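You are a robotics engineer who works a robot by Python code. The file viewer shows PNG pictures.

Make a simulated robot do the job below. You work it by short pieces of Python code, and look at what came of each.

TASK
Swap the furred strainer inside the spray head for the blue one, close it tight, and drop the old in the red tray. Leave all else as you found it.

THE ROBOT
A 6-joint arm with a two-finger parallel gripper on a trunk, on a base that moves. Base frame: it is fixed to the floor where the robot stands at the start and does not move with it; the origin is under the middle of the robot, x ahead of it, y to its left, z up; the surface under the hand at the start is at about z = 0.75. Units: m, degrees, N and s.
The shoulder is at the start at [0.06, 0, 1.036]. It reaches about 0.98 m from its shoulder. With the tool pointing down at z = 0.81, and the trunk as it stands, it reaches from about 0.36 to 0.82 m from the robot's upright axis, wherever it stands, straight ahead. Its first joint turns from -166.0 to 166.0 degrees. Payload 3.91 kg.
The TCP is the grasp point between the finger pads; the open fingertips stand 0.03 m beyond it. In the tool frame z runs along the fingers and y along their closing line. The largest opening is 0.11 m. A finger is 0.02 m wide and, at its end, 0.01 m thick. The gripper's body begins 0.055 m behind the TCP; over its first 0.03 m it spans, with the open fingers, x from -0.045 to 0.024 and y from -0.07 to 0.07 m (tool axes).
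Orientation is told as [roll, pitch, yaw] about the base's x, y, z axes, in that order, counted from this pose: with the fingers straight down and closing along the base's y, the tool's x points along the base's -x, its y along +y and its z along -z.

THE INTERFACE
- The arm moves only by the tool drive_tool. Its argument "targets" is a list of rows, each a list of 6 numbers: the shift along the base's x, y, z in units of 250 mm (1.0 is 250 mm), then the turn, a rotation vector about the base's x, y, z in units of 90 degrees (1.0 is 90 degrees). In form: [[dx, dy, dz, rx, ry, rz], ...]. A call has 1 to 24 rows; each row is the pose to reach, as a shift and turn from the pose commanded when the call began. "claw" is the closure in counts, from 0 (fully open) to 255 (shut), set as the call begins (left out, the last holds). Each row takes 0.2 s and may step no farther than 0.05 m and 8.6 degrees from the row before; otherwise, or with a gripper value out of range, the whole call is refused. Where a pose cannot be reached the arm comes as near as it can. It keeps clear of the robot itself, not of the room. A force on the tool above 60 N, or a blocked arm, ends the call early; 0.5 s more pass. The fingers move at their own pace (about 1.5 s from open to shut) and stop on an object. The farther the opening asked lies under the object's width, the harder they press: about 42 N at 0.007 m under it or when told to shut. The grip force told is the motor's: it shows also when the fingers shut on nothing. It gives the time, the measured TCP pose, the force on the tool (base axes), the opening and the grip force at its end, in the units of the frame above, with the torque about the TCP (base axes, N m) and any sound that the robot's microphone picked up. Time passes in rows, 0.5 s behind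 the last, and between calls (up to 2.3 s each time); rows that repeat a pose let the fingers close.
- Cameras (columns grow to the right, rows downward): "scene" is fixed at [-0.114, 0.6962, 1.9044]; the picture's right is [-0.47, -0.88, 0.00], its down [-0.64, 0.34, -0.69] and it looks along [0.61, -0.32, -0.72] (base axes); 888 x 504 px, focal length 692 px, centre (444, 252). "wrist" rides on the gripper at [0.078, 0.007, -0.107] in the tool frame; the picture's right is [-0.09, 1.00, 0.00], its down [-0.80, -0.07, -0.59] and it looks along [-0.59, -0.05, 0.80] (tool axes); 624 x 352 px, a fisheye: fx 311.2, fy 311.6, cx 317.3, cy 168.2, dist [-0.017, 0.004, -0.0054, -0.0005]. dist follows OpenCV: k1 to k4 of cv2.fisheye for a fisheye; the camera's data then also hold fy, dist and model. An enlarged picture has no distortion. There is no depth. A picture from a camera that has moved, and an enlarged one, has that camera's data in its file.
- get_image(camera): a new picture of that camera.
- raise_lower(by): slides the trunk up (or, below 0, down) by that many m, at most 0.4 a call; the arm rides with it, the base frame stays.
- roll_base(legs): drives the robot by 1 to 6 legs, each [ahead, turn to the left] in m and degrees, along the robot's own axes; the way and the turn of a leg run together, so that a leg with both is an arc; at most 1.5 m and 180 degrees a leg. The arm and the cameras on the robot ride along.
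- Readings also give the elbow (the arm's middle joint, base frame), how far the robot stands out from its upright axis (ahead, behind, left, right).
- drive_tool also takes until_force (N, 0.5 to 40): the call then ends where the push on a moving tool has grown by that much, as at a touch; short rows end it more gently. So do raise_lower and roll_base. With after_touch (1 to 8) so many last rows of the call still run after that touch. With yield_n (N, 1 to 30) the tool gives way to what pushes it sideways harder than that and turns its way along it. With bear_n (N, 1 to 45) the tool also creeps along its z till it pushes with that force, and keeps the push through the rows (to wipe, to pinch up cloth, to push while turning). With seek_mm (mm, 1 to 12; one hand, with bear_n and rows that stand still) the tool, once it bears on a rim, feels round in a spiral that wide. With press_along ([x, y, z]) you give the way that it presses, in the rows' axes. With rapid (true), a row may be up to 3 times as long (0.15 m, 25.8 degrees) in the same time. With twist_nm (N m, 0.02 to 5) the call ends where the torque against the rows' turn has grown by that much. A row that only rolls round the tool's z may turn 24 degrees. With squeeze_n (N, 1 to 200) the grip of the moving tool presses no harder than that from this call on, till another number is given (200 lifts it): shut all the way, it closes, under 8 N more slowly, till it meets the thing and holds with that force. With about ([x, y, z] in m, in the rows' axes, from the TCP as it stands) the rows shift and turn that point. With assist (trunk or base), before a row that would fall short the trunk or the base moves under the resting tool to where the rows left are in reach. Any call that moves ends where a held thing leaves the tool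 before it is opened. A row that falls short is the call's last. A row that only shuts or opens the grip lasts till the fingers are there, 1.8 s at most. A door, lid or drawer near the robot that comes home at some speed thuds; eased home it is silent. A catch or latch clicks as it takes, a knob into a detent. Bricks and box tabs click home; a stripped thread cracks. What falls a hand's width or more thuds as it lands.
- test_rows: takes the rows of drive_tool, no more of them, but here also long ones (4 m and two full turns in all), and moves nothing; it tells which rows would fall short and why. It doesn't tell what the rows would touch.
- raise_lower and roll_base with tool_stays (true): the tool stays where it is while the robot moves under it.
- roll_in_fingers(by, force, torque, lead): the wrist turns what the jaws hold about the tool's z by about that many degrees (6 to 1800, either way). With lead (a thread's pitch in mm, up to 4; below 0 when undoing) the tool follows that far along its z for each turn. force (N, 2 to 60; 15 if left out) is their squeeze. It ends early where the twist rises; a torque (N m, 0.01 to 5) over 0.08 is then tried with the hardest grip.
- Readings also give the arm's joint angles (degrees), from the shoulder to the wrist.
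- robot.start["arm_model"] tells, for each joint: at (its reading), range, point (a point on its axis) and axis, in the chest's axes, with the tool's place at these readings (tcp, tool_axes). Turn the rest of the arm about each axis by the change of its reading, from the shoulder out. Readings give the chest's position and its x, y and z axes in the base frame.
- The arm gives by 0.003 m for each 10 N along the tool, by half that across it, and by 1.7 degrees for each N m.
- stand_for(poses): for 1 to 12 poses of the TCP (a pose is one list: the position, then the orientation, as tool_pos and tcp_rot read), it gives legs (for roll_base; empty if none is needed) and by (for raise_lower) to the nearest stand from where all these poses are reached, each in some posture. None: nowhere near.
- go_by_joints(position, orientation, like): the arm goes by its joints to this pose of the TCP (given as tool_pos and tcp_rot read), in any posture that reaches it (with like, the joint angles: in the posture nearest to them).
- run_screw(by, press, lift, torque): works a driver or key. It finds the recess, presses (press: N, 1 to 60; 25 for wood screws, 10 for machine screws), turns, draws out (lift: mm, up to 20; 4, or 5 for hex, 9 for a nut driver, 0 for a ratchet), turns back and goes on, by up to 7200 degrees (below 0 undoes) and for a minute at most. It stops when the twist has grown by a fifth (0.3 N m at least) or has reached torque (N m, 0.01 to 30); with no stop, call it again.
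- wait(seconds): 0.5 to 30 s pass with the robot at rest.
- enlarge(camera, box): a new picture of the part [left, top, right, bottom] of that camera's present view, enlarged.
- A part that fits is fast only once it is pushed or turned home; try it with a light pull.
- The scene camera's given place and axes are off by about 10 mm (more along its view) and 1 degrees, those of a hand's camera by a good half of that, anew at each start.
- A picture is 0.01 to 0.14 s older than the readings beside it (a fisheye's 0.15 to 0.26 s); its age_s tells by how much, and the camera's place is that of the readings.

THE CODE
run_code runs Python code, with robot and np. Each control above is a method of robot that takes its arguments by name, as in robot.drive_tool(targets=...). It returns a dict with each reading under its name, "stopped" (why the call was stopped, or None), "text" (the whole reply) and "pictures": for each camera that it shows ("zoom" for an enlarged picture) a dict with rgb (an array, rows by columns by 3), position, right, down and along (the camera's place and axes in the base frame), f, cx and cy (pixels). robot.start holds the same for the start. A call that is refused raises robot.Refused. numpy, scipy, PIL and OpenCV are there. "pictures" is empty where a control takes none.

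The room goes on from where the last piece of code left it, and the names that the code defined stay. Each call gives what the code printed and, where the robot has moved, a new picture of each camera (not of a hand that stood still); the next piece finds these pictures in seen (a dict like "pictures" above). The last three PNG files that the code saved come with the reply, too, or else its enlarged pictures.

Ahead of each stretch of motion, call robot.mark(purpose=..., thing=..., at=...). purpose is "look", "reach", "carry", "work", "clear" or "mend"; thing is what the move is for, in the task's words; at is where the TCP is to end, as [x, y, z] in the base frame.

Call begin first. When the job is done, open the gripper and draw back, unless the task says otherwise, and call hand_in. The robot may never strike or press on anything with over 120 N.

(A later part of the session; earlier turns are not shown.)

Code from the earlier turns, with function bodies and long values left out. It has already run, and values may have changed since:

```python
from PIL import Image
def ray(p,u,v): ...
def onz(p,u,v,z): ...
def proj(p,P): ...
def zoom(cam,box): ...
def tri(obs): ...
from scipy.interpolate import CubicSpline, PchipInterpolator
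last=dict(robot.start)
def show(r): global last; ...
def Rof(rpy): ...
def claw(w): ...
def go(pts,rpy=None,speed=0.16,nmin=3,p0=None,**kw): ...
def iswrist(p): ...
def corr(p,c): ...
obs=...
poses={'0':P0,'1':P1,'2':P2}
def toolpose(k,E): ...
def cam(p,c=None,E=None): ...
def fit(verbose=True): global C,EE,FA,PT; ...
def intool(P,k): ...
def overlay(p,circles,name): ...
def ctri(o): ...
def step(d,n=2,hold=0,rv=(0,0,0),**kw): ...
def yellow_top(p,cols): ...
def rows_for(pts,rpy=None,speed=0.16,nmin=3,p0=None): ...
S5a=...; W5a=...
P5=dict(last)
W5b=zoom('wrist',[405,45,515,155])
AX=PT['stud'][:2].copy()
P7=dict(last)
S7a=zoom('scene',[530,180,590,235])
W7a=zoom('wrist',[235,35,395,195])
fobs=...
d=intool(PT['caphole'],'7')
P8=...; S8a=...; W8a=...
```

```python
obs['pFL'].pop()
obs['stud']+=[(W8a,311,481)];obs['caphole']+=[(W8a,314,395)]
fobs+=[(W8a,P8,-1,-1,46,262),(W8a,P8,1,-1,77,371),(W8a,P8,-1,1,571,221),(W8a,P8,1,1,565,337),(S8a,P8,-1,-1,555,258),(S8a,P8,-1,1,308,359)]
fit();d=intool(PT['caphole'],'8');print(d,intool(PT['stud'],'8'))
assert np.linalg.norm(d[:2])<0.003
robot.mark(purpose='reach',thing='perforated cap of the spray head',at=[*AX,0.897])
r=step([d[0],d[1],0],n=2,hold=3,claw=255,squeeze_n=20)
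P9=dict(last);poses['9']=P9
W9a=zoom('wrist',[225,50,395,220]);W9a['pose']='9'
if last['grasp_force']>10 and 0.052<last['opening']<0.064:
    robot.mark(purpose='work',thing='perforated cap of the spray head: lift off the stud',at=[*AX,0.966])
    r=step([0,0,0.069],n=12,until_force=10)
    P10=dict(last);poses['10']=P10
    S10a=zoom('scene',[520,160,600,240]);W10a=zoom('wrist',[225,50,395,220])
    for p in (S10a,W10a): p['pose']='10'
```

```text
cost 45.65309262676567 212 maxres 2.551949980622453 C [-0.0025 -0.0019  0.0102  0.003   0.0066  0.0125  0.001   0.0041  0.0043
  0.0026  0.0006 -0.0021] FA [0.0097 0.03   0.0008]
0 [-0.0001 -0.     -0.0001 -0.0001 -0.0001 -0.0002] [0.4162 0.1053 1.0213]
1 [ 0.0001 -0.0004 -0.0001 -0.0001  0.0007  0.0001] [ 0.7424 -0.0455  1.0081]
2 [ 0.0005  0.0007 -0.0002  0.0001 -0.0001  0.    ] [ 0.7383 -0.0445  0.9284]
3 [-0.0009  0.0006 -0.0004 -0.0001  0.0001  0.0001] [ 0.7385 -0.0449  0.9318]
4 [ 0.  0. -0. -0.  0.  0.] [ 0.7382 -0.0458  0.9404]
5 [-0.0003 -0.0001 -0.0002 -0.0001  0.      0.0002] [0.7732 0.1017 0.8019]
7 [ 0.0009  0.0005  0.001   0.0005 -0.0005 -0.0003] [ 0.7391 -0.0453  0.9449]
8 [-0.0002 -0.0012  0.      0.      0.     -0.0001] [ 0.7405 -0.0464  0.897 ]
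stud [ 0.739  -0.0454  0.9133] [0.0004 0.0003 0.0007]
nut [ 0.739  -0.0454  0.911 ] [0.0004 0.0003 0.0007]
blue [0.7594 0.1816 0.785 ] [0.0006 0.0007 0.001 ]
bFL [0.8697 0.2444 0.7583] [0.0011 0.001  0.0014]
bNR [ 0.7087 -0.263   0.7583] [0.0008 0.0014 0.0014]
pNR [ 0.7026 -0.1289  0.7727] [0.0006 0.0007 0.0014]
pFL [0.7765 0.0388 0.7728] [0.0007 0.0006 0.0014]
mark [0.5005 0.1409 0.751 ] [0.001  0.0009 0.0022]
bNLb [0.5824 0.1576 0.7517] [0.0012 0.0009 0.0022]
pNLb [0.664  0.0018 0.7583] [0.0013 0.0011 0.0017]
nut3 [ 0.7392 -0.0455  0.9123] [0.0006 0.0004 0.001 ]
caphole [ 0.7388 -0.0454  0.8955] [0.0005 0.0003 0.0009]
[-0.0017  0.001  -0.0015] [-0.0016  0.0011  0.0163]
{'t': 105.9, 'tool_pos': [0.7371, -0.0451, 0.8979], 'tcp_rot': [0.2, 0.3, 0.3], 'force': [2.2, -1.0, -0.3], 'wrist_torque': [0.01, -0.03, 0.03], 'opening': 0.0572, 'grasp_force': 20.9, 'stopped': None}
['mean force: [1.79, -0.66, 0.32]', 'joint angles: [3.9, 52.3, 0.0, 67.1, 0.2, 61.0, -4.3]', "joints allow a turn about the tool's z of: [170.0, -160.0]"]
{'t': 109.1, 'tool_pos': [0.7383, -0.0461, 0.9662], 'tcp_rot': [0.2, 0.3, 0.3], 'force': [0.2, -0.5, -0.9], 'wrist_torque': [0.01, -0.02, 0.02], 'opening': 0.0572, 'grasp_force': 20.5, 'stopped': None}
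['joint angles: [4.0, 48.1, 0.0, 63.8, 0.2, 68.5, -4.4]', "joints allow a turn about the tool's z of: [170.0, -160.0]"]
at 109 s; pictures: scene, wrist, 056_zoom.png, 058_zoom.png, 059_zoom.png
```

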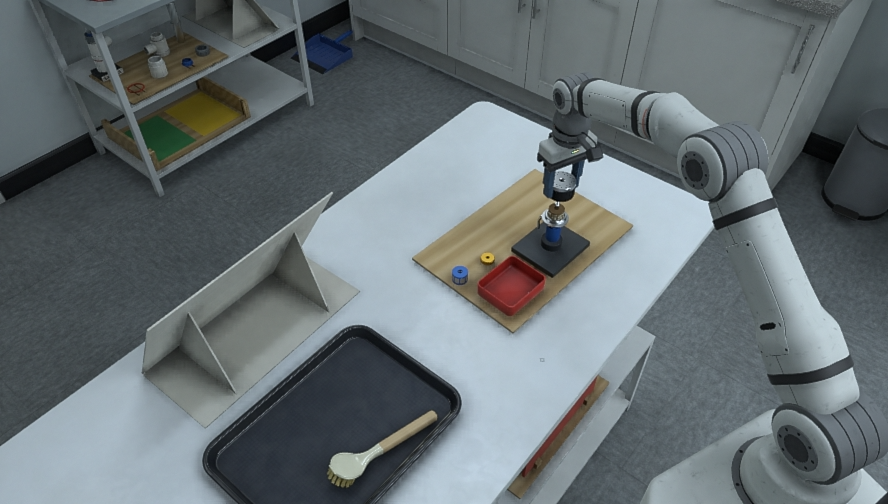

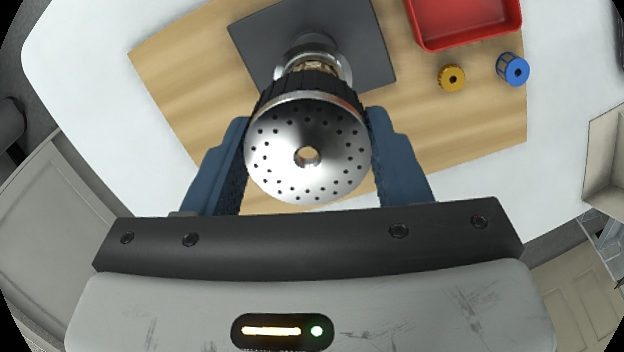

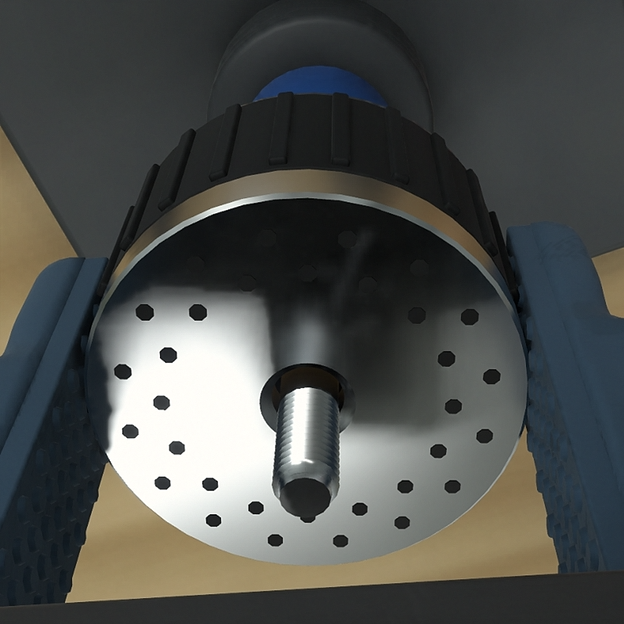

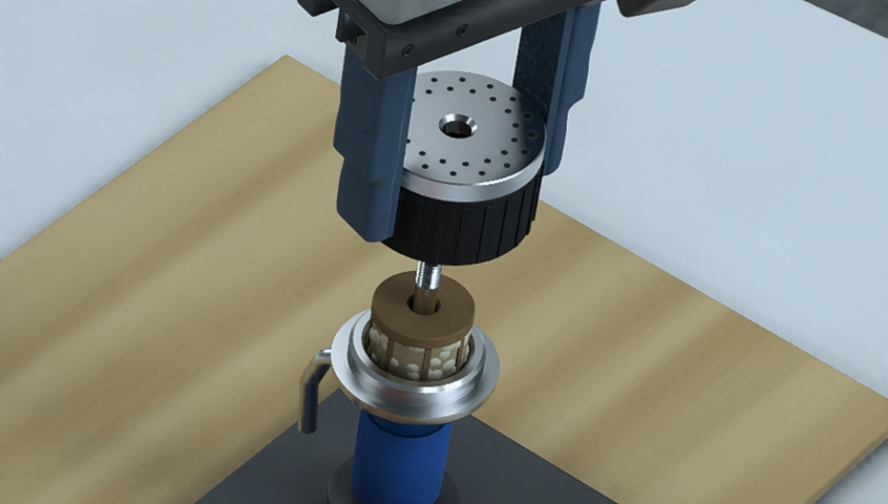

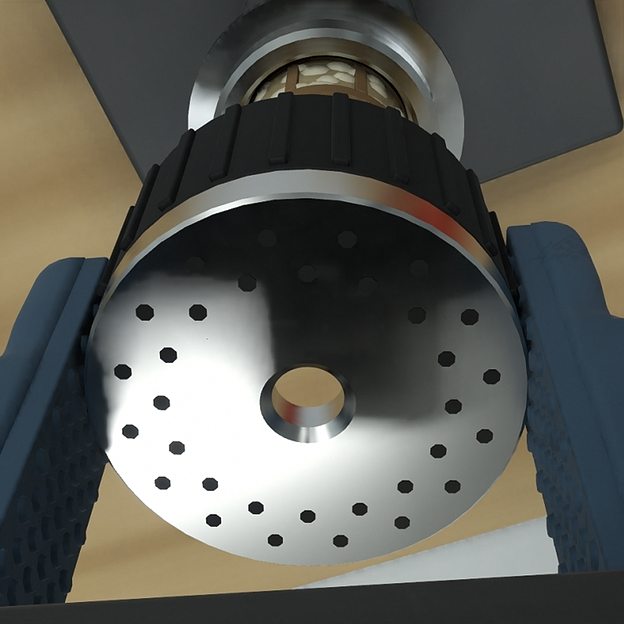

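```python
CAPP=np.array([0.742,-0.185])
robot.mark(purpose='carry',thing='perforated cap: set aside on the board',at=[*CAPP,0.794])
r=go([[0.739,-0.09,0.968],[0.741,-0.16,0.935],[*CAPP,0.87],[*CAPP,0.804]])
r=step([0,0,-0.016],n=9,until_force=3)
P11=dict(last);poses['11']=P11
S11a=zoom('scene',[530,175,630,250]);W11a=zoom('wrist',[225,50,395,220])
for p in (S11a,W11a): p['pose']='11'
```

```text
{'t': 111.3, 'tool_pos': [0.7407, -0.1863, 0.803], 'tcp_rot': [0.1, 0.0, 0.2], 'force': [0.5, 0.1, -0.7], 'wrist_torque': [-0.01, 0.0, 0.02], 'opening': 0.0572, 'grasp_force': 20.8, 'stopped': None}
['joint angles: [15.3, 63.7, 0.0, 59.6, 0.2, 56.7, -15.7]', "joints allow a turn about the tool's z of: [180.0, -150.0]"]
{'t': 113.1, 'tool_pos': [0.7407, -0.1851, 0.7979], 'tcp_rot': [0.2, 0.1, 0.2], 'force': [-0.2, 0.2, 0.5], 'wrist_torque': [-0.01, 0.02, -0.02], 'opening': 0.0572, 'grasp_force': 20.0, 'stopped': "stopped in row 6: the force on the tool changed by as much as was asked; the commanded pose now lies on the row's line, as far along as the tool got"}
['joint angles: [15.3, 64.3, 0.0, 59.2, 0.1, 56.6, -15.6]', "joints allow a turn about the tool's z of: [180.0, -150.0]", "stopped in row 6: the force on the tool changed by as much as was asked; the commanded pose now lies on the row's line, as far along as the tool got"]
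at 113 s; pictures: scene, wrist, 063_zoom.png, 064_zoom.png
```

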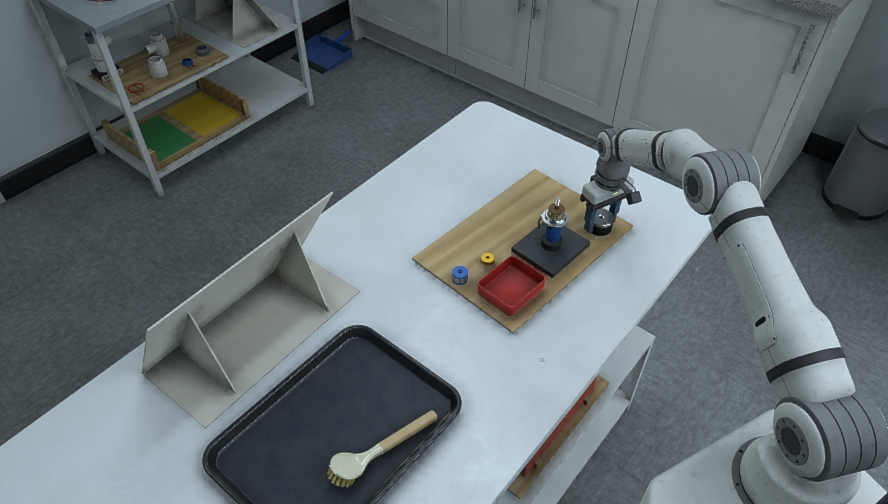

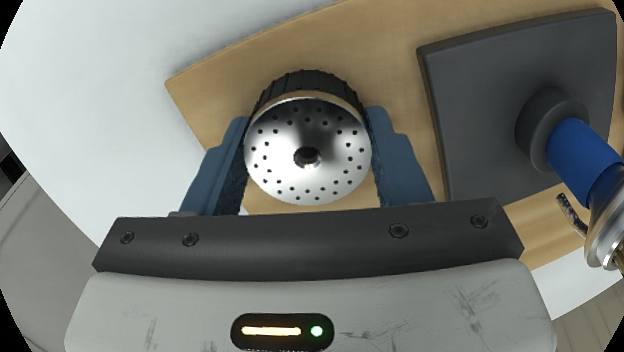

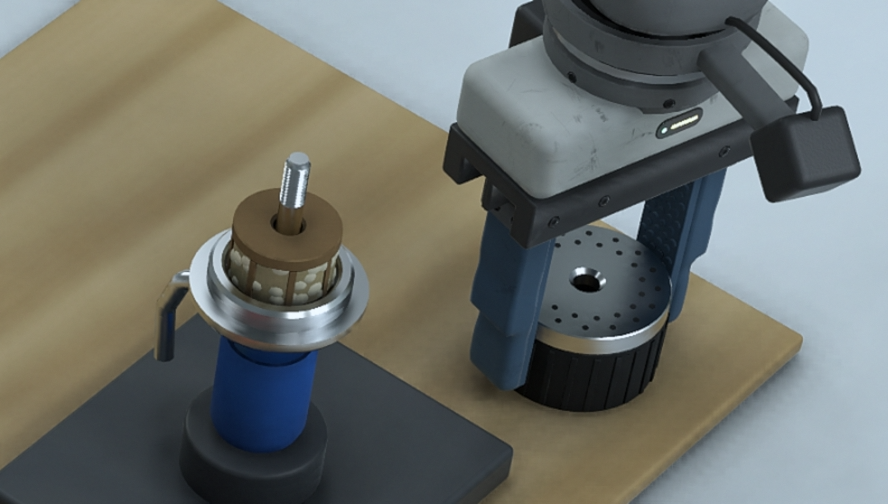

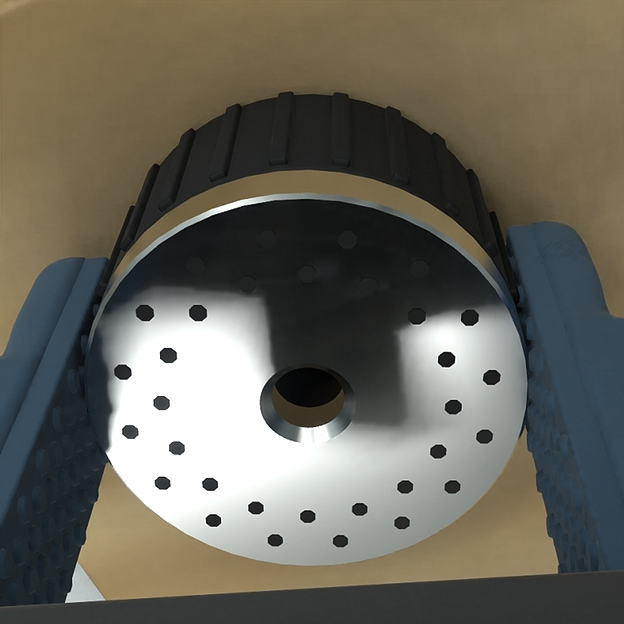

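```python
AX=PT['stud'][:2].copy()
S11b=zoom('scene',[535,190,580,235])
print(onz(cam(S11a),587,279,0.796),onz(cam(S11a),288,224,0.886))
Image.fromarray(S11b['rgb']).save('a.png')
overlay(S11b,[([*AX,0.886],0.0175,(255,0,0)),([*AX,0.866],0.020,(0,255,0)),([*AX,0.866],0.0235,(255,0,255)),([*AX,0.858],0.029,(0,0,255))],'b.png')
c=onz(cam(S11a),587,279,0.796)
overlay(S11a,[(c,0.0285,(255,0,0)),([*c[:2],0.7583],0.029,(0,255,0))],'c.png')
```

```text
[ 0.7409 -0.1838  0.796 ] [ 0.7387 -0.0445  0.886 ]
at 113 s; pictures: a.png, b.png, c.png
```

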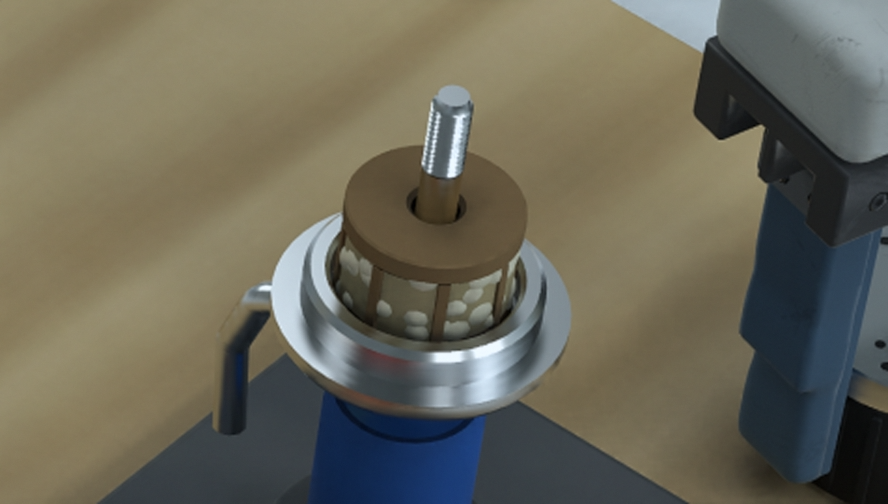

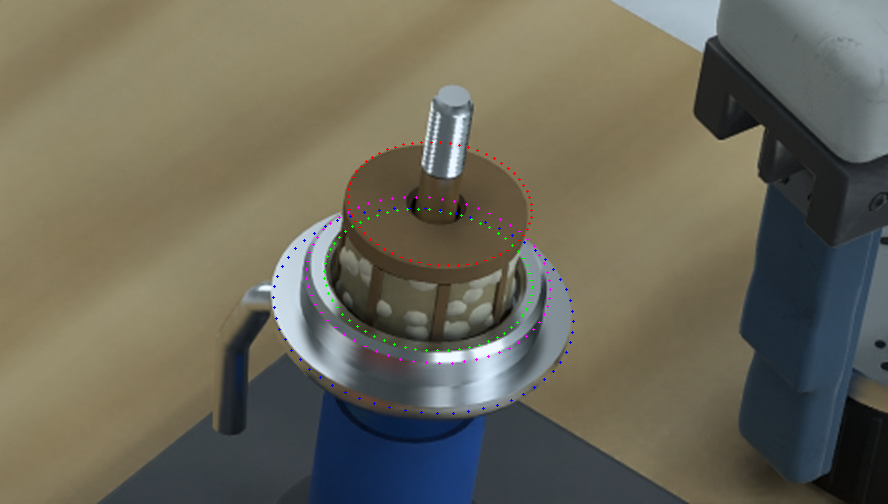

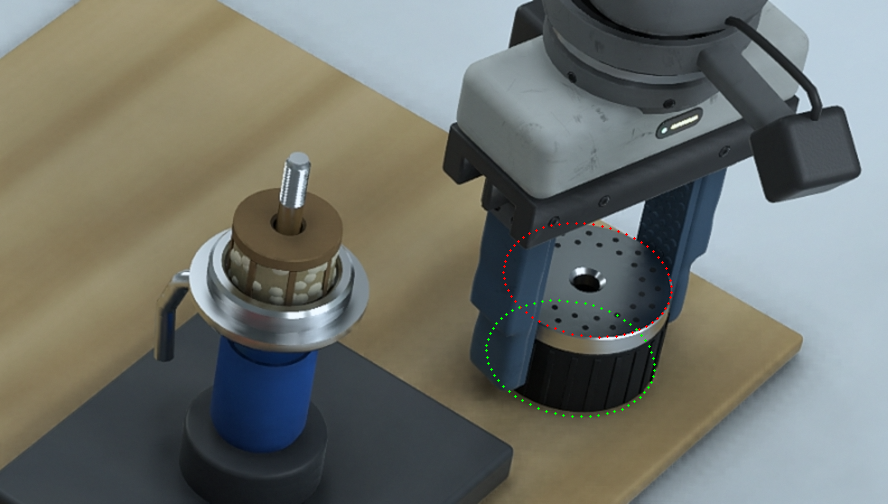

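```python
robot.mark(purpose='clear',thing='perforated cap',at=[0.741,-0.185,0.84])
r=show(robot.drive_tool(targets=[[0,0,0,0,0,0],[0,0,0.004/.25,0,0,0],[0,0,0.018/.25,0,0,0],[0,0,0.042/.25,0,0,0]],claw=claw(0.074)))
robot.mark(purpose='reach',thing='furred strainer',at=[*AX,0.900])
r=go([[0.741,-0.178,0.90],[0.740,-0.12,0.962],[AX[0],AX[1]-0.014,0.966],[*AX,0.935]],claw=claw(0.048))
P12=dict(last);poses['12']=P12
S12a=zoom('scene',[530,180,590,235]);W12a=zoom('wrist',[235,35,395,195])
for p in (S12a,W12a): p['pose']='12'
```

```text
{'t': 114.8, 'tool_pos': [0.7425, -0.186, 0.8407], 'tcp_rot': [0.2, 0.2, 0.3], 'force': [0.8, -0.1, 1.0], 'wrist_torque': [-0.04, -0.03, -0.01], 'opening': 0.0738, 'grasp_force': 0.1, 'stopped': None}
['joint angles: [15.2, 61.0, 0.0, 58.9, 0.1, 60.2, -15.6]', "joints allow a turn about the tool's z of: [180.0, -150.0]"]
{'t': 117.5, 'tool_pos': [0.7389, -0.0433, 0.9354], 'tcp_rot': [0.0, 0.1, 0.4], 'force': [0.0, 0.5, 0.2], 'wrist_torque': [0.03, 0.03, 0.0], 'opening': 0.0471, 'grasp_force': 0.1, 'stopped': None}
['joint angles: [3.7, 49.7, 0.0, 65.9, -0.1, 64.5, -3.9]', "joints allow a turn about the tool's z of: [170.0, -160.0]"]
at 118 s; pictures: scene, wrist, 069_zoom.png, 070_zoom.png
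```

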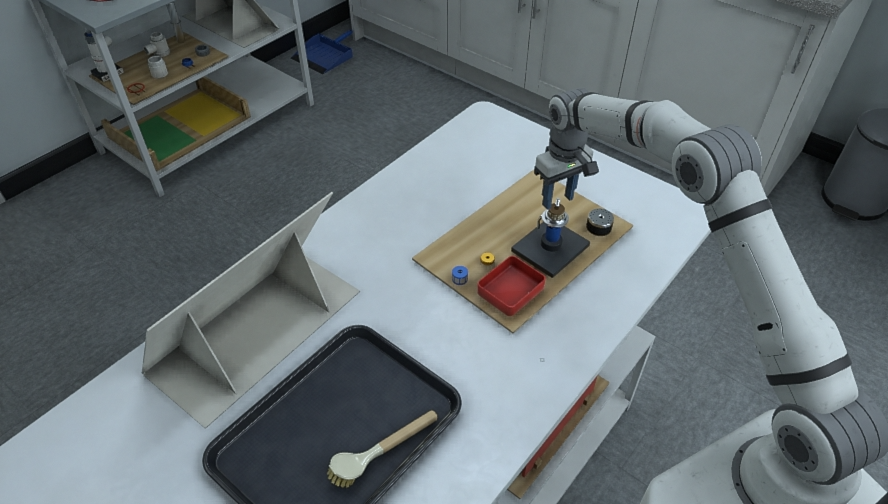

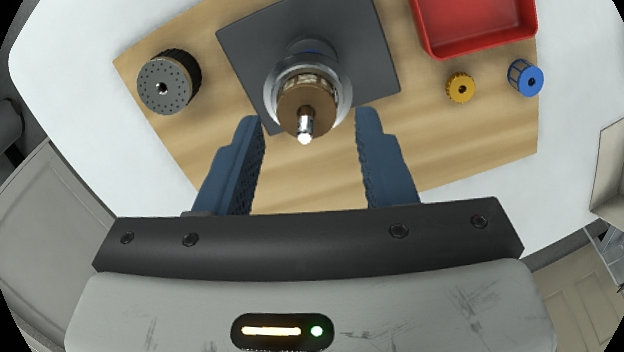

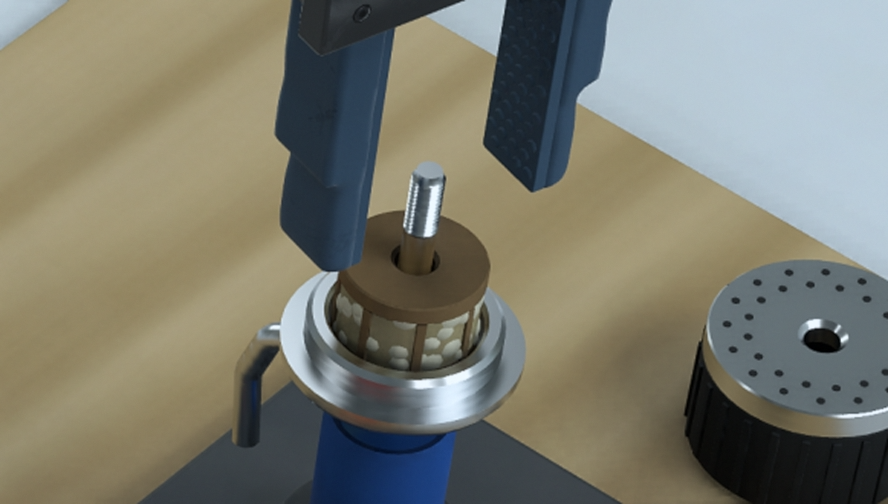

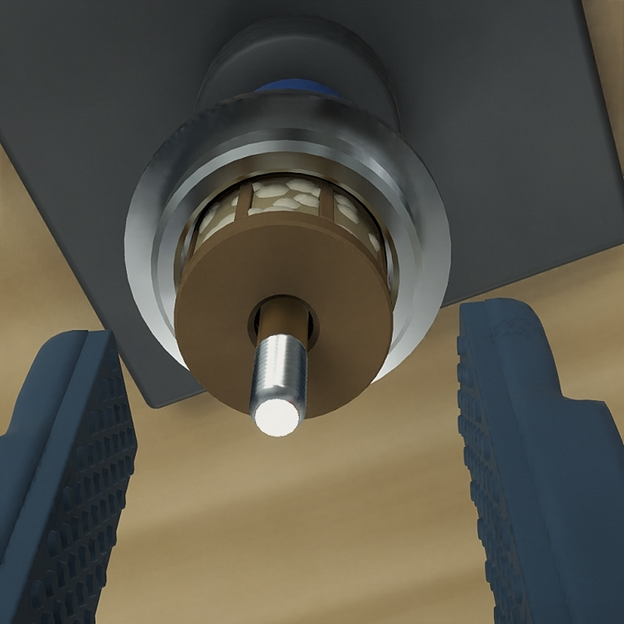

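```python
obs['stud']+=[(W12a,277,417)];obs['old']=[(W12a,283.5,324),(S12a,415.5,258)]
fobs+=[(W12a,P12,-1,-1,112,330),(W12a,P12,1,-1,138,446),(W12a,P12,-1,1,461,302),(S12a,P12,-1,-1,532,193),(S12a,P12,1,-1,483,146),(S12a,P12,-1,1,361,261)]
extra=[lambda pt:[(pt['bFL'][2]-0.76)/0.001]]
fit();d=intool(PT['old'],'12');print(d,intool(PT['stud'],'12'))
assert np.linalg.norm(d[:2])<0.004
d=PT['stud']-toolpose('12',EE)[0]
robot.mark(purpose='reach',thing='furred strainer',at=[*AX,0.900])
p=np.array(last['tool_pos'])
r=go([[p[0]+d[0],p[1]+d[1],p[2]+0.900-toolpose('12',EE)[0][2]]],speed=0.06)
r=step([0,0,0],n=1,claw=255,squeeze_n=15)
P13=dict(last);poses['13']=P13
W13a=zoom('wrist',[225,50,395,220]);W13a['pose']='13'
if last['grasp_force']>8 and 0.028<last['opening']<0.038:
    robot.mark(purpose='work',thing='furred strainer: draw off the stud',at=[*AX,0.967])
    r=step([0,0,0.067],n=12,until_force=12)
    P14=dict(last);poses['14']=P14
    S14a=zoom('scene',[520,160,600,240]);W14a=zoom('wrist',[225,50,395,220])
    for p in (S14a,W14a): p['pose']='14'
```

```text
cost 51.1023559033208 255 maxres 2.636395705507198 C [-0.0017 -0.0006  0.0113  0.0041  0.0061  0.0124  0.0009  0.0039  0.0043
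  0.0018  0.0013 -0.0019] FA [0.0097 0.0299 0.0008]
0 [-0.0001 -0.     -0.0001 -0.0001 -0.0002 -0.0002] [0.4162 0.1053 1.0213]
1 [ 0.0002 -0.0004 -0.     -0.0002  0.0008  0.0003] [ 0.7425 -0.0455  1.0082]
2 [ 0.0007  0.0007 -0.0001  0.0001 -0.0001  0.    ] [ 0.7385 -0.0445  0.9285]
3 [-0.0007  0.0006 -0.0003 -0.0001  0.0001  0.0001] [ 0.7387 -0.0449  0.9319]
4 [ 0. -0.  0. -0.  0.  0.] [ 0.7382 -0.0458  0.9404]
5 [-0.0002 -0.0001 -0.0001 -0.0001  0.      0.0001] [0.7733 0.1017 0.802 ]
7 [ 0.0011  0.0005  0.0011  0.0005 -0.0005 -0.0002] [ 0.7393 -0.0453  0.945 ]
8 [-0.0001 -0.0012  0.0002 -0.      0.0001 -0.0001] [ 0.7406 -0.0464  0.8972]
9 [ 0.  0. -0.  0. -0.  0.] [ 0.7371 -0.0451  0.8979]
10 [ 0.  0.  0.  0.  0. -0.] [ 0.7383 -0.0461  0.9662]
11 [-0.  0.  0.  0.  0.  0.] [ 0.7407 -0.1851  0.7979]
12 [-0.0009 -0.0001 -0.0004  0.0002  0.     -0.0001] [ 0.738  -0.0434  0.935 ]
stud [ 0.7391 -0.0454  0.9136] [0.0004 0.0003 0.0007]
nut [ 0.7391 -0.0454  0.9112] [0.0004 0.0003 0.0007]
blue [0.7594 0.1815 0.7855] [0.0006 0.0006 0.0008]
bFL [0.8695 0.2442 0.7594] [0.001  0.0009 0.0008]
bNR [ 0.7089 -0.2623  0.7593] [0.0008 0.0012 0.0009]
pNR [ 0.7029 -0.1287  0.7732] [0.0006 0.0007 0.0012]
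pFL [0.7766 0.0389 0.7733] [0.0007 0.0006 0.0012]
mark [0.5005 0.141  0.7518] [0.001  0.0009 0.0019]
bNLb [0.5823 0.1577 0.7525] [0.0012 0.0009 0.002 ]
pNLb [0.6637 0.0022 0.7594] [0.0012 0.001  0.0013]
nut3 [ 0.7393 -0.0455  0.9125] [0.0006 0.0004 0.0009]
caphole [ 0.7389 -0.0454  0.8958] [0.0005 0.0003 0.0009]
old [ 0.7389 -0.0451  0.8862] [0.0006 0.0004 0.001 ]
[ 0.001  -0.0017 -0.0488] [ 0.0012 -0.002  -0.0214]
{'t': 118.6, 'tool_pos': [0.7414, -0.0475, 0.9001], 'tcp_rot': [0.0, 0.1, 0.4], 'force': [-0.8, -0.4, 0.2], 'wrist_torque': [0.0, -0.04, 0.03], 'opening': 0.0471, 'grasp_force': 0.0, 'stopped': None}
['joint angles: [4.0, 52.2, 0.0, 66.7, -0.1, 61.2, -4.2]', "joints allow a turn about the tool's z of: [170.0, -160.0]"]
{'t': 120.5, 'tool_pos': [0.7397, -0.0467, 0.9009], 'tcp_rot': [0.1, 0.2, 0.4], 'force': [1.1, 2.2, 0.9], 'wrist_torque': [0.05, 0.01, 0.01], 'opening': 0.0318, 'grasp_force': 12.4, 'stopped': None}
['mean force: [-0.14, 1.07, 0.2]', 'joint angles: [4.0, 52.2, 0.0, 66.6, 0.0, 61.4, -4.3]', "joints allow a turn about the tool's z of: [170.0, -160.0]"]
{'t': 124.2, 'tool_pos': [0.7376, -0.0466, 0.9664], 'tcp_rot': [0.0, 0.2, 0.2], 'force': [-0.4, 0.1, 0.0], 'wrist_torque': [0.02, 0.02, -0.01], 'opening': 0.0318, 'grasp_force': 12.2, 'stopped': None}
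['joint angles: [3.9, 48.1, 0.0, 63.9, 0.0, 68.2, -4.2]', "joints allow a turn about the tool's z of: [170.0, -160.0]"]
at 124 s; pictures: scene, wrist, 074_zoom.png, 076_zoom.png, 077_zoom.png
```

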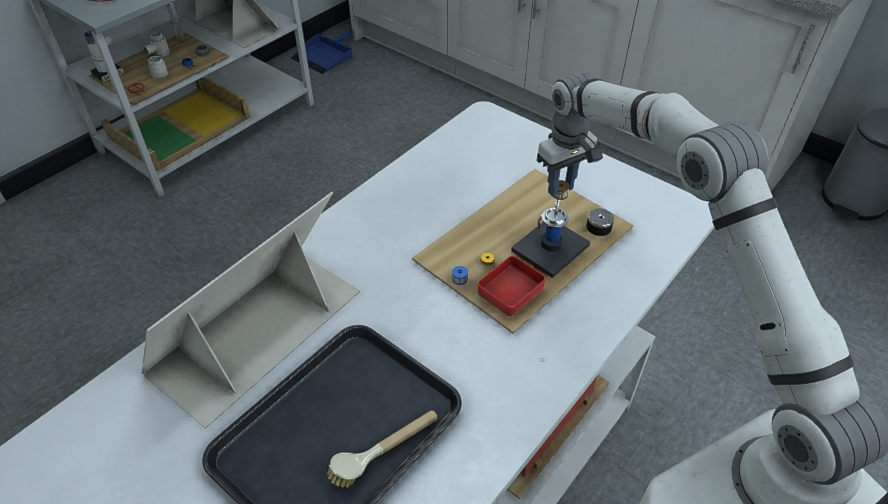

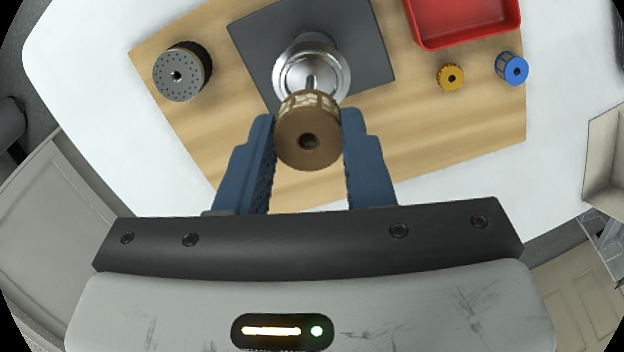

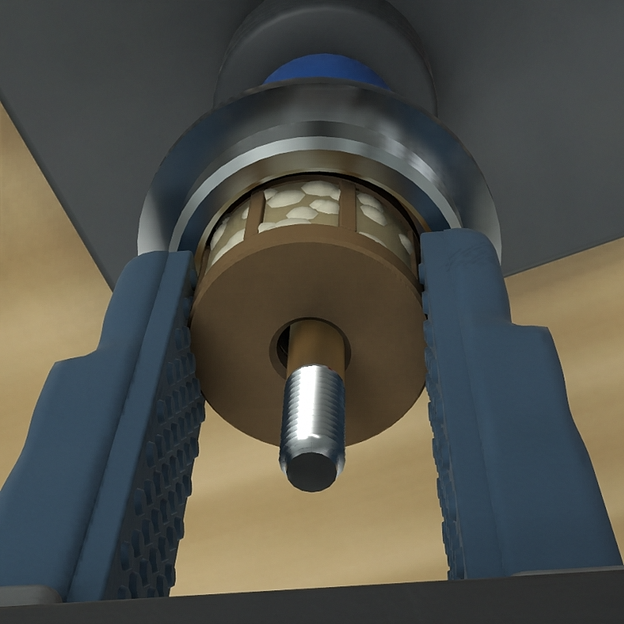

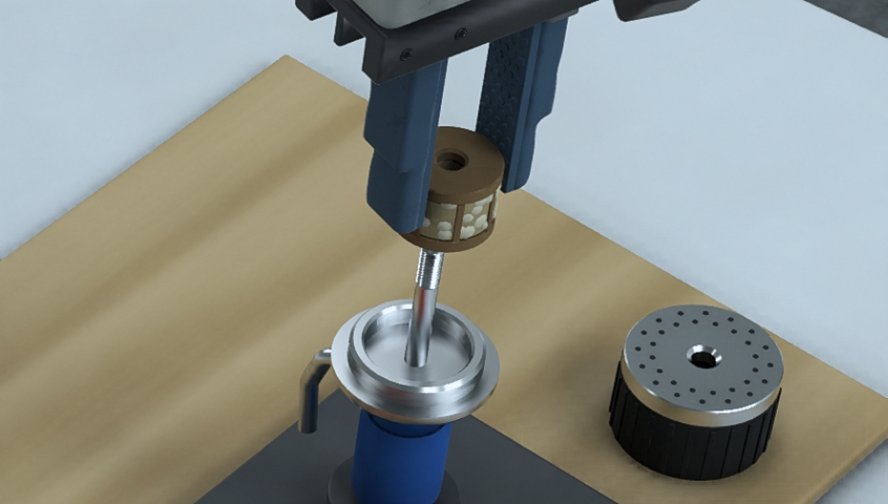

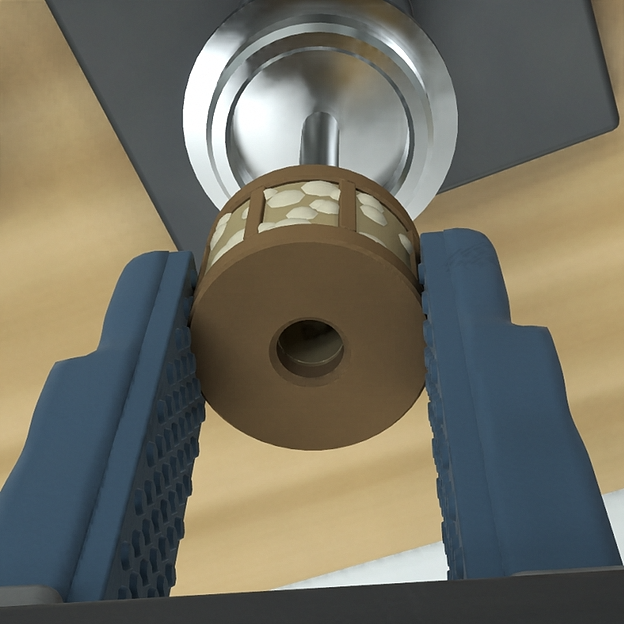

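```python
OLDP=np.array([0.715,0.255])
robot.mark(purpose='carry',thing='furred strainer: stand it by the red tray until the head is closed',at=[*OLDP,0.791])
r=go([[0.736,0.01,0.968],[0.724,0.17,0.925],[0.716,0.248,0.855],[*OLDP,0.80]],speed=0.18)
r=step([0,0,-0.016],n=9,until_force=3)
P15=dict(last);poses['15']=P15
S15a=zoom('scene',[415,250,495,320]);W15a=zoom('wrist',[120,90,260,230])
for p in (S15a,W15a): p['pose']='15'
```

```text
{'t': 126.8, 'tool_pos': [0.7137, 0.2532, 0.7984], 'tcp_rot': [0.2, 0.1, 0.4], 'force': [-0.2, 0.0, 0.0], 'wrist_torque': [-0.01, -0.03, -0.01], 'opening': 0.0318, 'grasp_force': 12.0, 'stopped': None}
['joint angles: [-21.1, 63.6, 0.0, 60.8, 0.3, 55.6, 20.7]', "joints allow a turn about the tool's z of: [150.0, -190.0]"]
{'t': 128.9, 'tool_pos': [0.7164, 0.2544, 0.7909], 'tcp_rot': [0.2, 0.1, 0.4], 'force': [-0.2, -1.1, 1.8], 'wrist_torque': [-0.03, 0.03, -0.02], 'opening': 0.0318, 'grasp_force': 12.5, 'stopped': "stopped in row 8: the force on the tool changed by as much as was asked; the commanded pose now lies on the row's line, as far along as the tool got"}
['joint angles: [-21.2, 64.5, 0.0, 59.9, 0.2, 55.6, 20.8]', "joints allow a turn about the tool's z of: [150.0, -190.0]", "stopped in row 8: the force on the tool changed by as much as was asked; the commanded pose now lies on the row's line, as far along as the tool got"]
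at 129 s; pictures: scene, wrist, 081_zoom.png, 082_zoom.png
```

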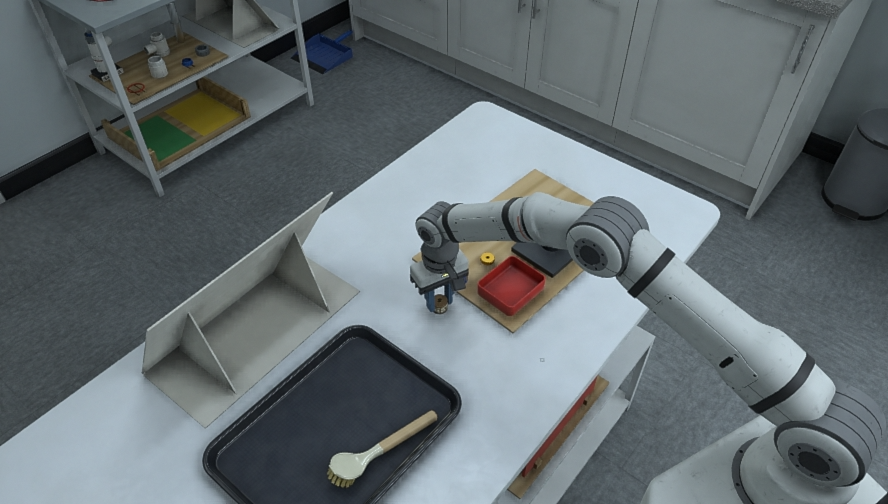

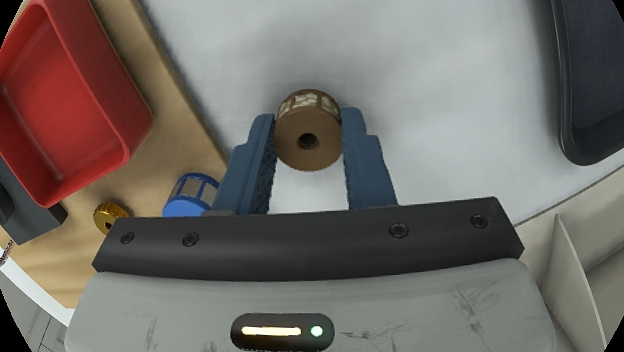

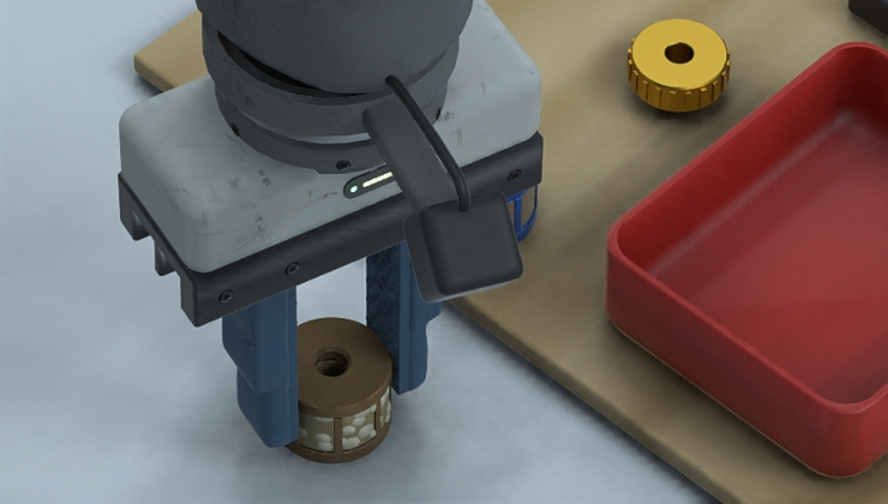

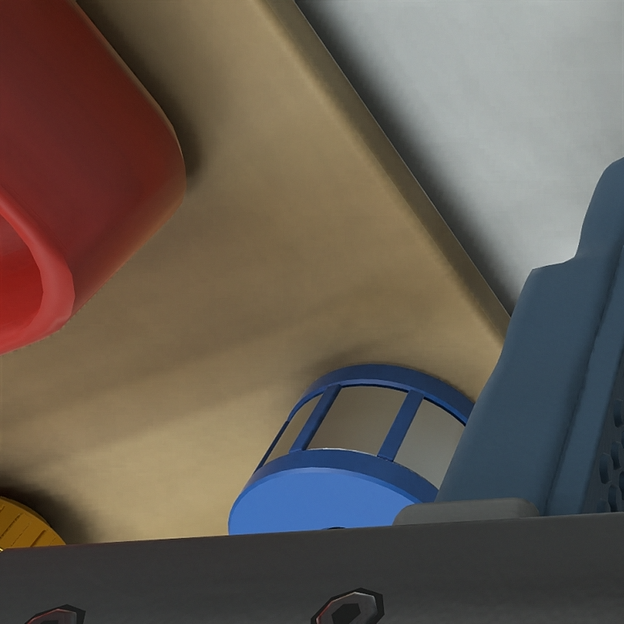

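```python
robot.mark(purpose='clear',thing='furred strainer',at=[0.715,0.254,0.82])
r=show(robot.drive_tool(targets=[[0,0,0,0,0,0],[0,0,0.003/.25,0,0,0],[0,0,0.014/.25,0,0,0],[0,0,0.03/.25,0,0,0]],claw=claw(0.048)))
B=PT['blue']
robot.mark(purpose='reach',thing='blue strainer',at=[B[0],B[1],0.800])
r=go([[0.728,0.233,0.838],[B[0]-0.006,B[1]+0.01,0.838],[B[0],B[1],0.823]],rpy=[0,0,0],speed=0.12)
P16=dict(last);poses['16']=P16
S16a=zoom('scene',[425,245,495,320]);W16a=zoom('wrist',[235,35,395,195])
for p in (S16a,W16a): p['pose']='16'
```

```text
{'t': 130.7, 'tool_pos': [0.7154, 0.2534, 0.8202], 'tcp_rot': [0.2, 0.1, 0.4], 'force': [0.4, 0.4, -0.2], 'wrist_torque': [0.0, 0.0, -0.02], 'opening': 0.0482, 'grasp_force': 0.0, 'stopped': None}
['joint angles: [-21.1, 61.8, 0.0, 60.7, 0.2, 57.5, 20.7]', "joints allow a turn about the tool's z of: [150.0, -190.0]"]
{'t': 132.1, 'tool_pos': [0.7615, 0.184, 0.8252], 'tcp_rot': [0.2, 0.1, -0.2], 'force': [-0.5, 0.0, -0.2], 'wrist_torque': [-0.05, 0.01, -0.03], 'opening': 0.0482, 'grasp_force': 0.0, 'stopped': None}
['joint angles: [-14.6, 65.6, 0.0, 51.9, 0.3, 62.5, 14.7]', "joints allow a turn about the tool's z of: [150.0, -180.0]"]
at 132 s; pictures: scene, wrist, 086_zoom.png, 087_zoom.png
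```

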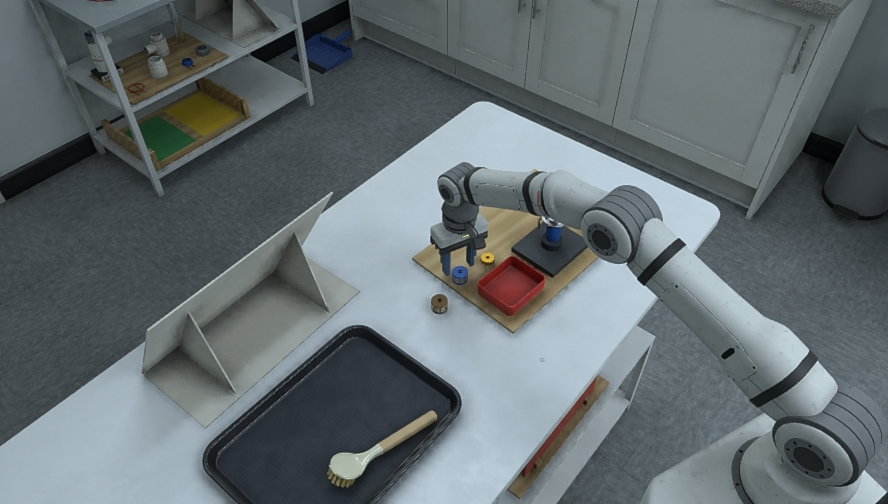

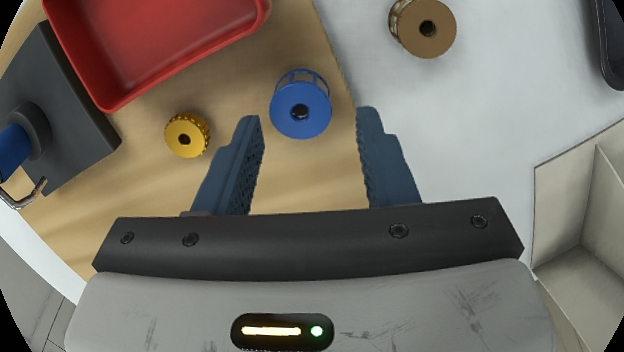

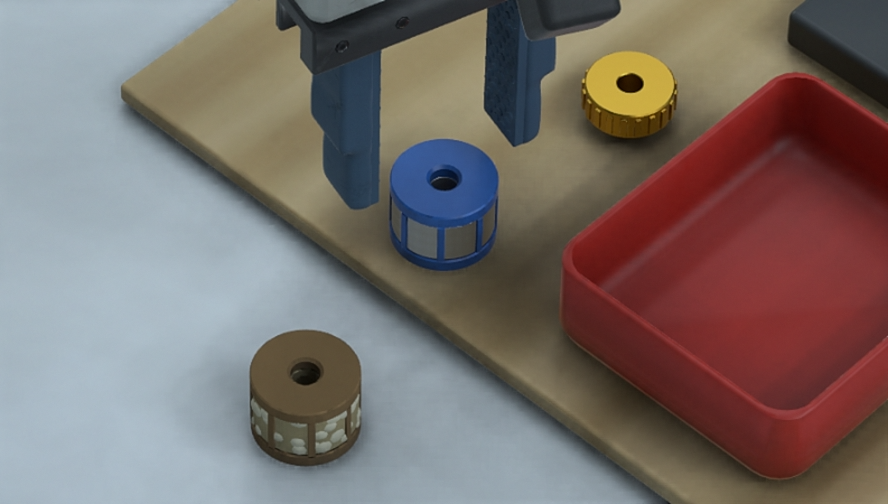

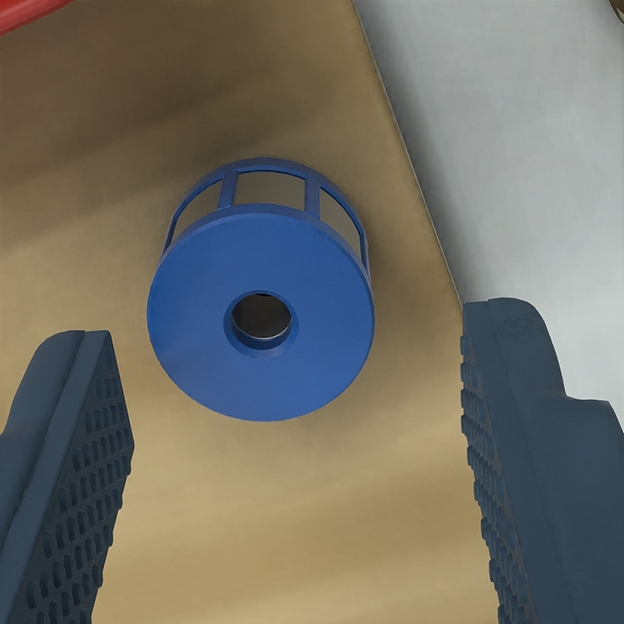

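```python
for k in ('4','9','10','11','13','14','15'): 
    pass
allposes=dict(poses)
def used():
    return {p['pose'] for o in obs.values() for p,_,_ in o if iswrist(p)}|{f[0]['pose'] for f in fobs}
obs['blue']+=[(W16a,261,323)]
fobs+=[(W16a,P16,-1,-1,108,330),(W16a,P16,1,-1,134,446),(W16a,P16,-1,1,464,302),(S16a,P16,-1,-1,515,147),(S16a,P16,1,-1,484,110),(S16a,P16,-1,1,378,203)]
fit();print(intool(PT['blue'],'16'))
d=PT['blue']+[0,0,0.0145]-toolpose('16',EE)[0];print(d)
assert np.linalg.norm(d[:2])<0.006
p=np.array(last['tool_pos'])
robot.mark(purpose='reach',thing='blue strainer',at=[B[0],B[1],0.800])
r=go([p+d*[0.8,0.8,0.4],p+d],speed=0.04,rpy=[0,0,0])
r=step([0,0,0],n=1,claw=255,squeeze_n=15)
P17=dict(last);poses['17']=P17
W17a=zoom('wrist',[225,50,395,220]);W17a['pose']='17'
```

```text
cost 59.79417196789622 293 maxres 2.735369999094644 C [-0.0017  0.0006  0.0146  0.0048  0.0067  0.0111  0.001   0.004   0.004
  0.0018  0.0007 -0.0028] FA [0.0097 0.0299 0.0007]
0 [ 0.     -0.0001 -0.     -0.0002 -0.0002 -0.0002] [0.4163 0.1052 1.0214]
1 [ 0.0001 -0.0004 -0.0001 -0.0003  0.001   0.0009] [ 0.7424 -0.0455  1.0081]
2 [ 0.0006  0.0007 -0.0001  0.0001 -0.0001  0.    ] [ 0.7384 -0.0445  0.9285]
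3 [-0.0008  0.0006 -0.0003 -0.0001  0.0001  0.0001] [ 0.7386 -0.0449  0.9319]
4 [-0.  0.  0. -0. -0. -0.] [ 0.7382 -0.0458  0.9404]
5 [-0.0005 -0.0004 -0.0005 -0.0003  0.      0.0003] [0.773  0.1014 0.8016]
7 [ 0.001   0.0005  0.001   0.0005 -0.0005 -0.0002] [ 0.7392 -0.0453  0.9449]
8 [-0.0002 -0.0013  0.0002 -0.      0.0001 -0.    ] [ 0.7405 -0.0465  0.8972]
9 [-0.  0. -0.  0. -0.  0.] [ 0.7371 -0.0451  0.8979]
10 [ 0. -0.  0. -0.  0.  0.] [ 0.7383 -0.0461  0.9662]
11 [-0. -0.  0.  0. -0. -0.] [ 0.7407 -0.1851  0.7979]
12 [-0.001  -0.0002 -0.0004  0.0002  0.     -0.0001] [ 0.7379 -0.0435  0.935 ]
13 [-0.  0.  0. -0.  0.  0.] [ 0.7397 -0.0467  0.9009]
14 [ 0.  0.  0.  0. -0. -0.] [ 0.7376 -0.0466  0.9664]
15 [ 0. -0. -0. -0. -0.  0.] [0.7164 0.2544 0.7909]
16 [ 0.0009  0.0007  0.0004  0.0003 -0.0003 -0.    ] [0.7624 0.1847 0.8256]
stud [ 0.739  -0.0455  0.9136] [0.0003 0.0003 0.0007]
nut [ 0.739  -0.0454  0.9112] [0.0004 0.0003 0.0007]
blue [0.7587 0.1807 0.7856] [0.0005 0.0004 0.0007]
bFL [0.8687 0.2435 0.7595] [0.0009 0.0008 0.0008]
bNR [ 0.709  -0.2624  0.7595] [0.0008 0.0011 0.0009]
pNR [ 0.7028 -0.1288  0.7736] [0.0006 0.0006 0.0012]
pFL [0.7762 0.0386 0.7736] [0.0007 0.0005 0.0012]
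mark [0.5003 0.1406 0.7526] [0.001  0.0009 0.0018]
bNLb [0.5819 0.1573 0.7533] [0.0012 0.0009 0.0019]
pNLb [0.6638 0.0018 0.7595] [0.0012 0.001  0.0012]
nut3 [ 0.7392 -0.0455  0.9124] [0.0006 0.0004 0.0009]
caphole [ 0.7388 -0.0455  0.8958] [0.0005 0.0003 0.0009]
old [ 0.7387 -0.0452  0.8863] [0.0006 0.0004 0.0009]
[-0.0036 -0.0041 -0.04  ]
[-0.0036 -0.004  -0.0255]
{'t': 133.3, 'tool_pos': [0.7558, 0.1781, 0.7967], 'tcp_rot': [-0.5, 0.0, -0.1], 'force': [0.0, 0.5, -0.3], 'wrist_torque': [0.01, 0.02, -0.01], 'opening': 0.0482, 'grasp_force': 0.1, 'stopped': None}
['joint angles: [-14.5, 66.4, 0.0, 54.7, -0.5, 58.8, 15.0]', "joints allow a turn about the tool's z of: [150.0, -180.0]"]
{'t': 135.2, 'tool_pos': [0.7563, 0.1781, 0.7967], 'tcp_rot': [-0.4, 0.1, -0.1], 'force': [-0.2, 0.4, 0.3], 'wrist_torque': [-0.01, 0.01, -0.02], 'opening': 0.0336, 'grasp_force': 12.2, 'stopped': None}
['mean force: [0.08, 0.12, 0.22]', 'joint angles: [-14.5, 66.5, 0.0, 54.5, -0.5, 59.0, 15.0]', "joints allow a turn about the tool's z of: [150.0, -180.0]"]
at 135 s; pictures: scene, wrist, 091_zoom.png
```

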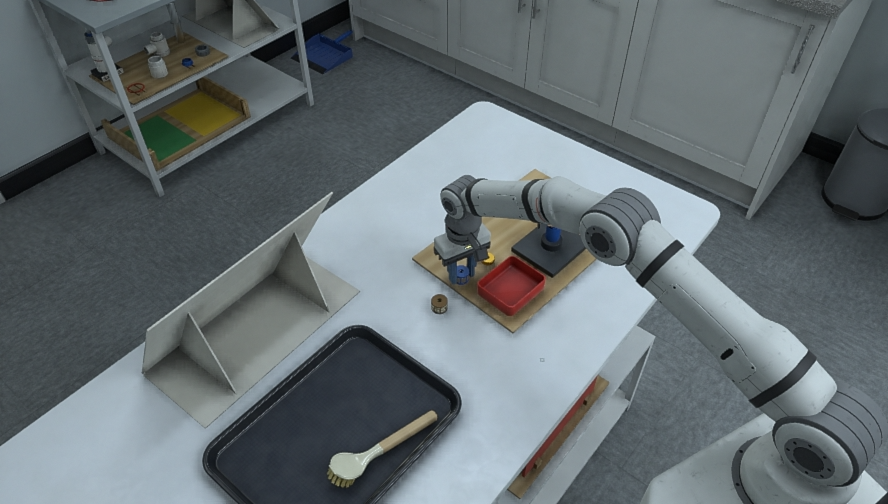

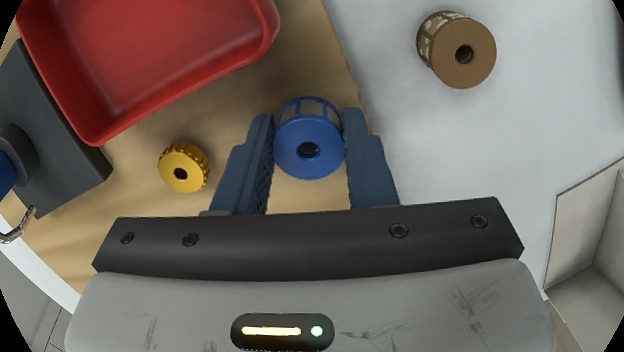

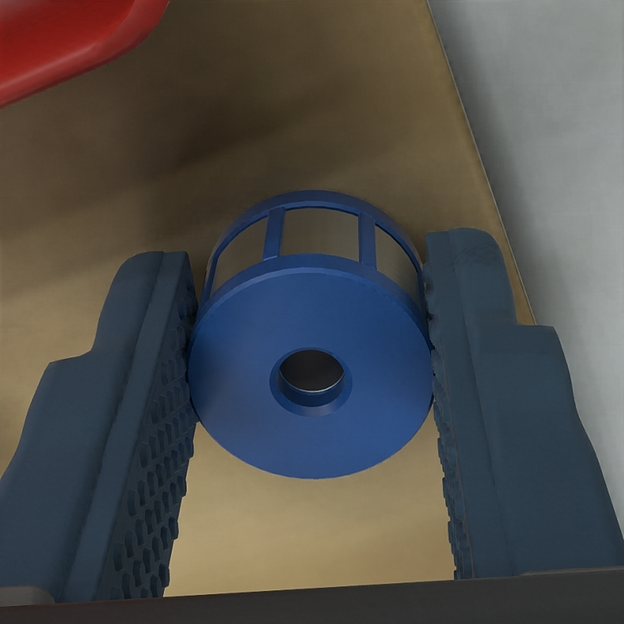

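```python
def inhand(p,u,v,z):
    q=cam(p);t,R=toolpose(p['pose'],EE);o,d=ray(q,u,v);o=R.inv().apply(o-t);d=R.inv().apply(d)
    return o+d*(z-o[2])/d[2]
hb=inhand(W17a,311,381,-0.0111);print(hb)
def go(pts,rpy=None,speed=0.14,nmin=4,p0=None,**kw):
    p0=np.array(last['tool_pos']) if p0 is None else np.array(p0)
    P=np.vstack([p0]+[np.array(p,float) for p in pts])
    s=np.r_[0,np.cumsum(np.maximum(np.linalg.norm(np.diff(P,axis=0),axis=1),1e-6))]
    f=PchipInterpolator(s,P,axis=0)
    rv=np.zeros(3) if rpy is None else (Rof(rpy)*Rof(last['tcp_rot']).inv()).as_rotvec(degrees=True)
    n=int(min(24,max(nmin,np.ceil(s[-1]/speed/0.2),np.ceil(np.linalg.norm(rv)/4.5))))
    t=np.arange(1,n+1)/n;e=10*t**3-15*t**4+6*t**5
    a=0.25;er=np.where(t<a,t*t/(2*a),np.where(t>1-a,1-a-(1-t)**2/(2*a),t-a/2))/(1-a) if np.linalg.norm(rv)>105 else e
    rows=[[float(x) for x in list((f(k*s[-1])-p0)/0.25)+list(rv*kr/90)] for k,kr in zip(e,er)]
    return show(robot.drive_tool(targets=rows,**kw))
AX=PT['stud'][:2].copy()
tg=AX-hb[:2]
robot.mark(purpose='carry',thing='blue strainer: onto the stud in the spray head',at=[*tg,0.897])
r=go([[0.755,0.175,0.85],[0.748,0.10,0.945],[tg[0]+0.002,tg[1]+0.03,0.972],[*tg,0.957]],speed=0.12)
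P18=dict(last);poses['18']=P18
S18a=zoom('scene',[530,172,590,232]);W18a=zoom('wrist',[225,25,395,195])
for p in (S18a,W18a): p['pose']='18'
```

```text
[ 0.0025  0.0001 -0.0111]
{'t': 138.4, 'tool_pos': [0.737, -0.0448, 0.957], 'tcp_rot': [-0.4, 0.1, -0.1], 'force': [0.5, -0.2, 0.4], 'wrist_torque': [0.0, 0.0, -0.02], 'opening': 0.0336, 'grasp_force': 12.4, 'stopped': None}
['joint angles: [3.7, 48.1, 0.0, 65.2, -0.5, 66.6, -3.3]', "joints allow a turn about the tool's z of: [170.0, -160.0]"]
at 138 s; pictures: scene, wrist, 094_zoom.png, 095_zoom.png
```

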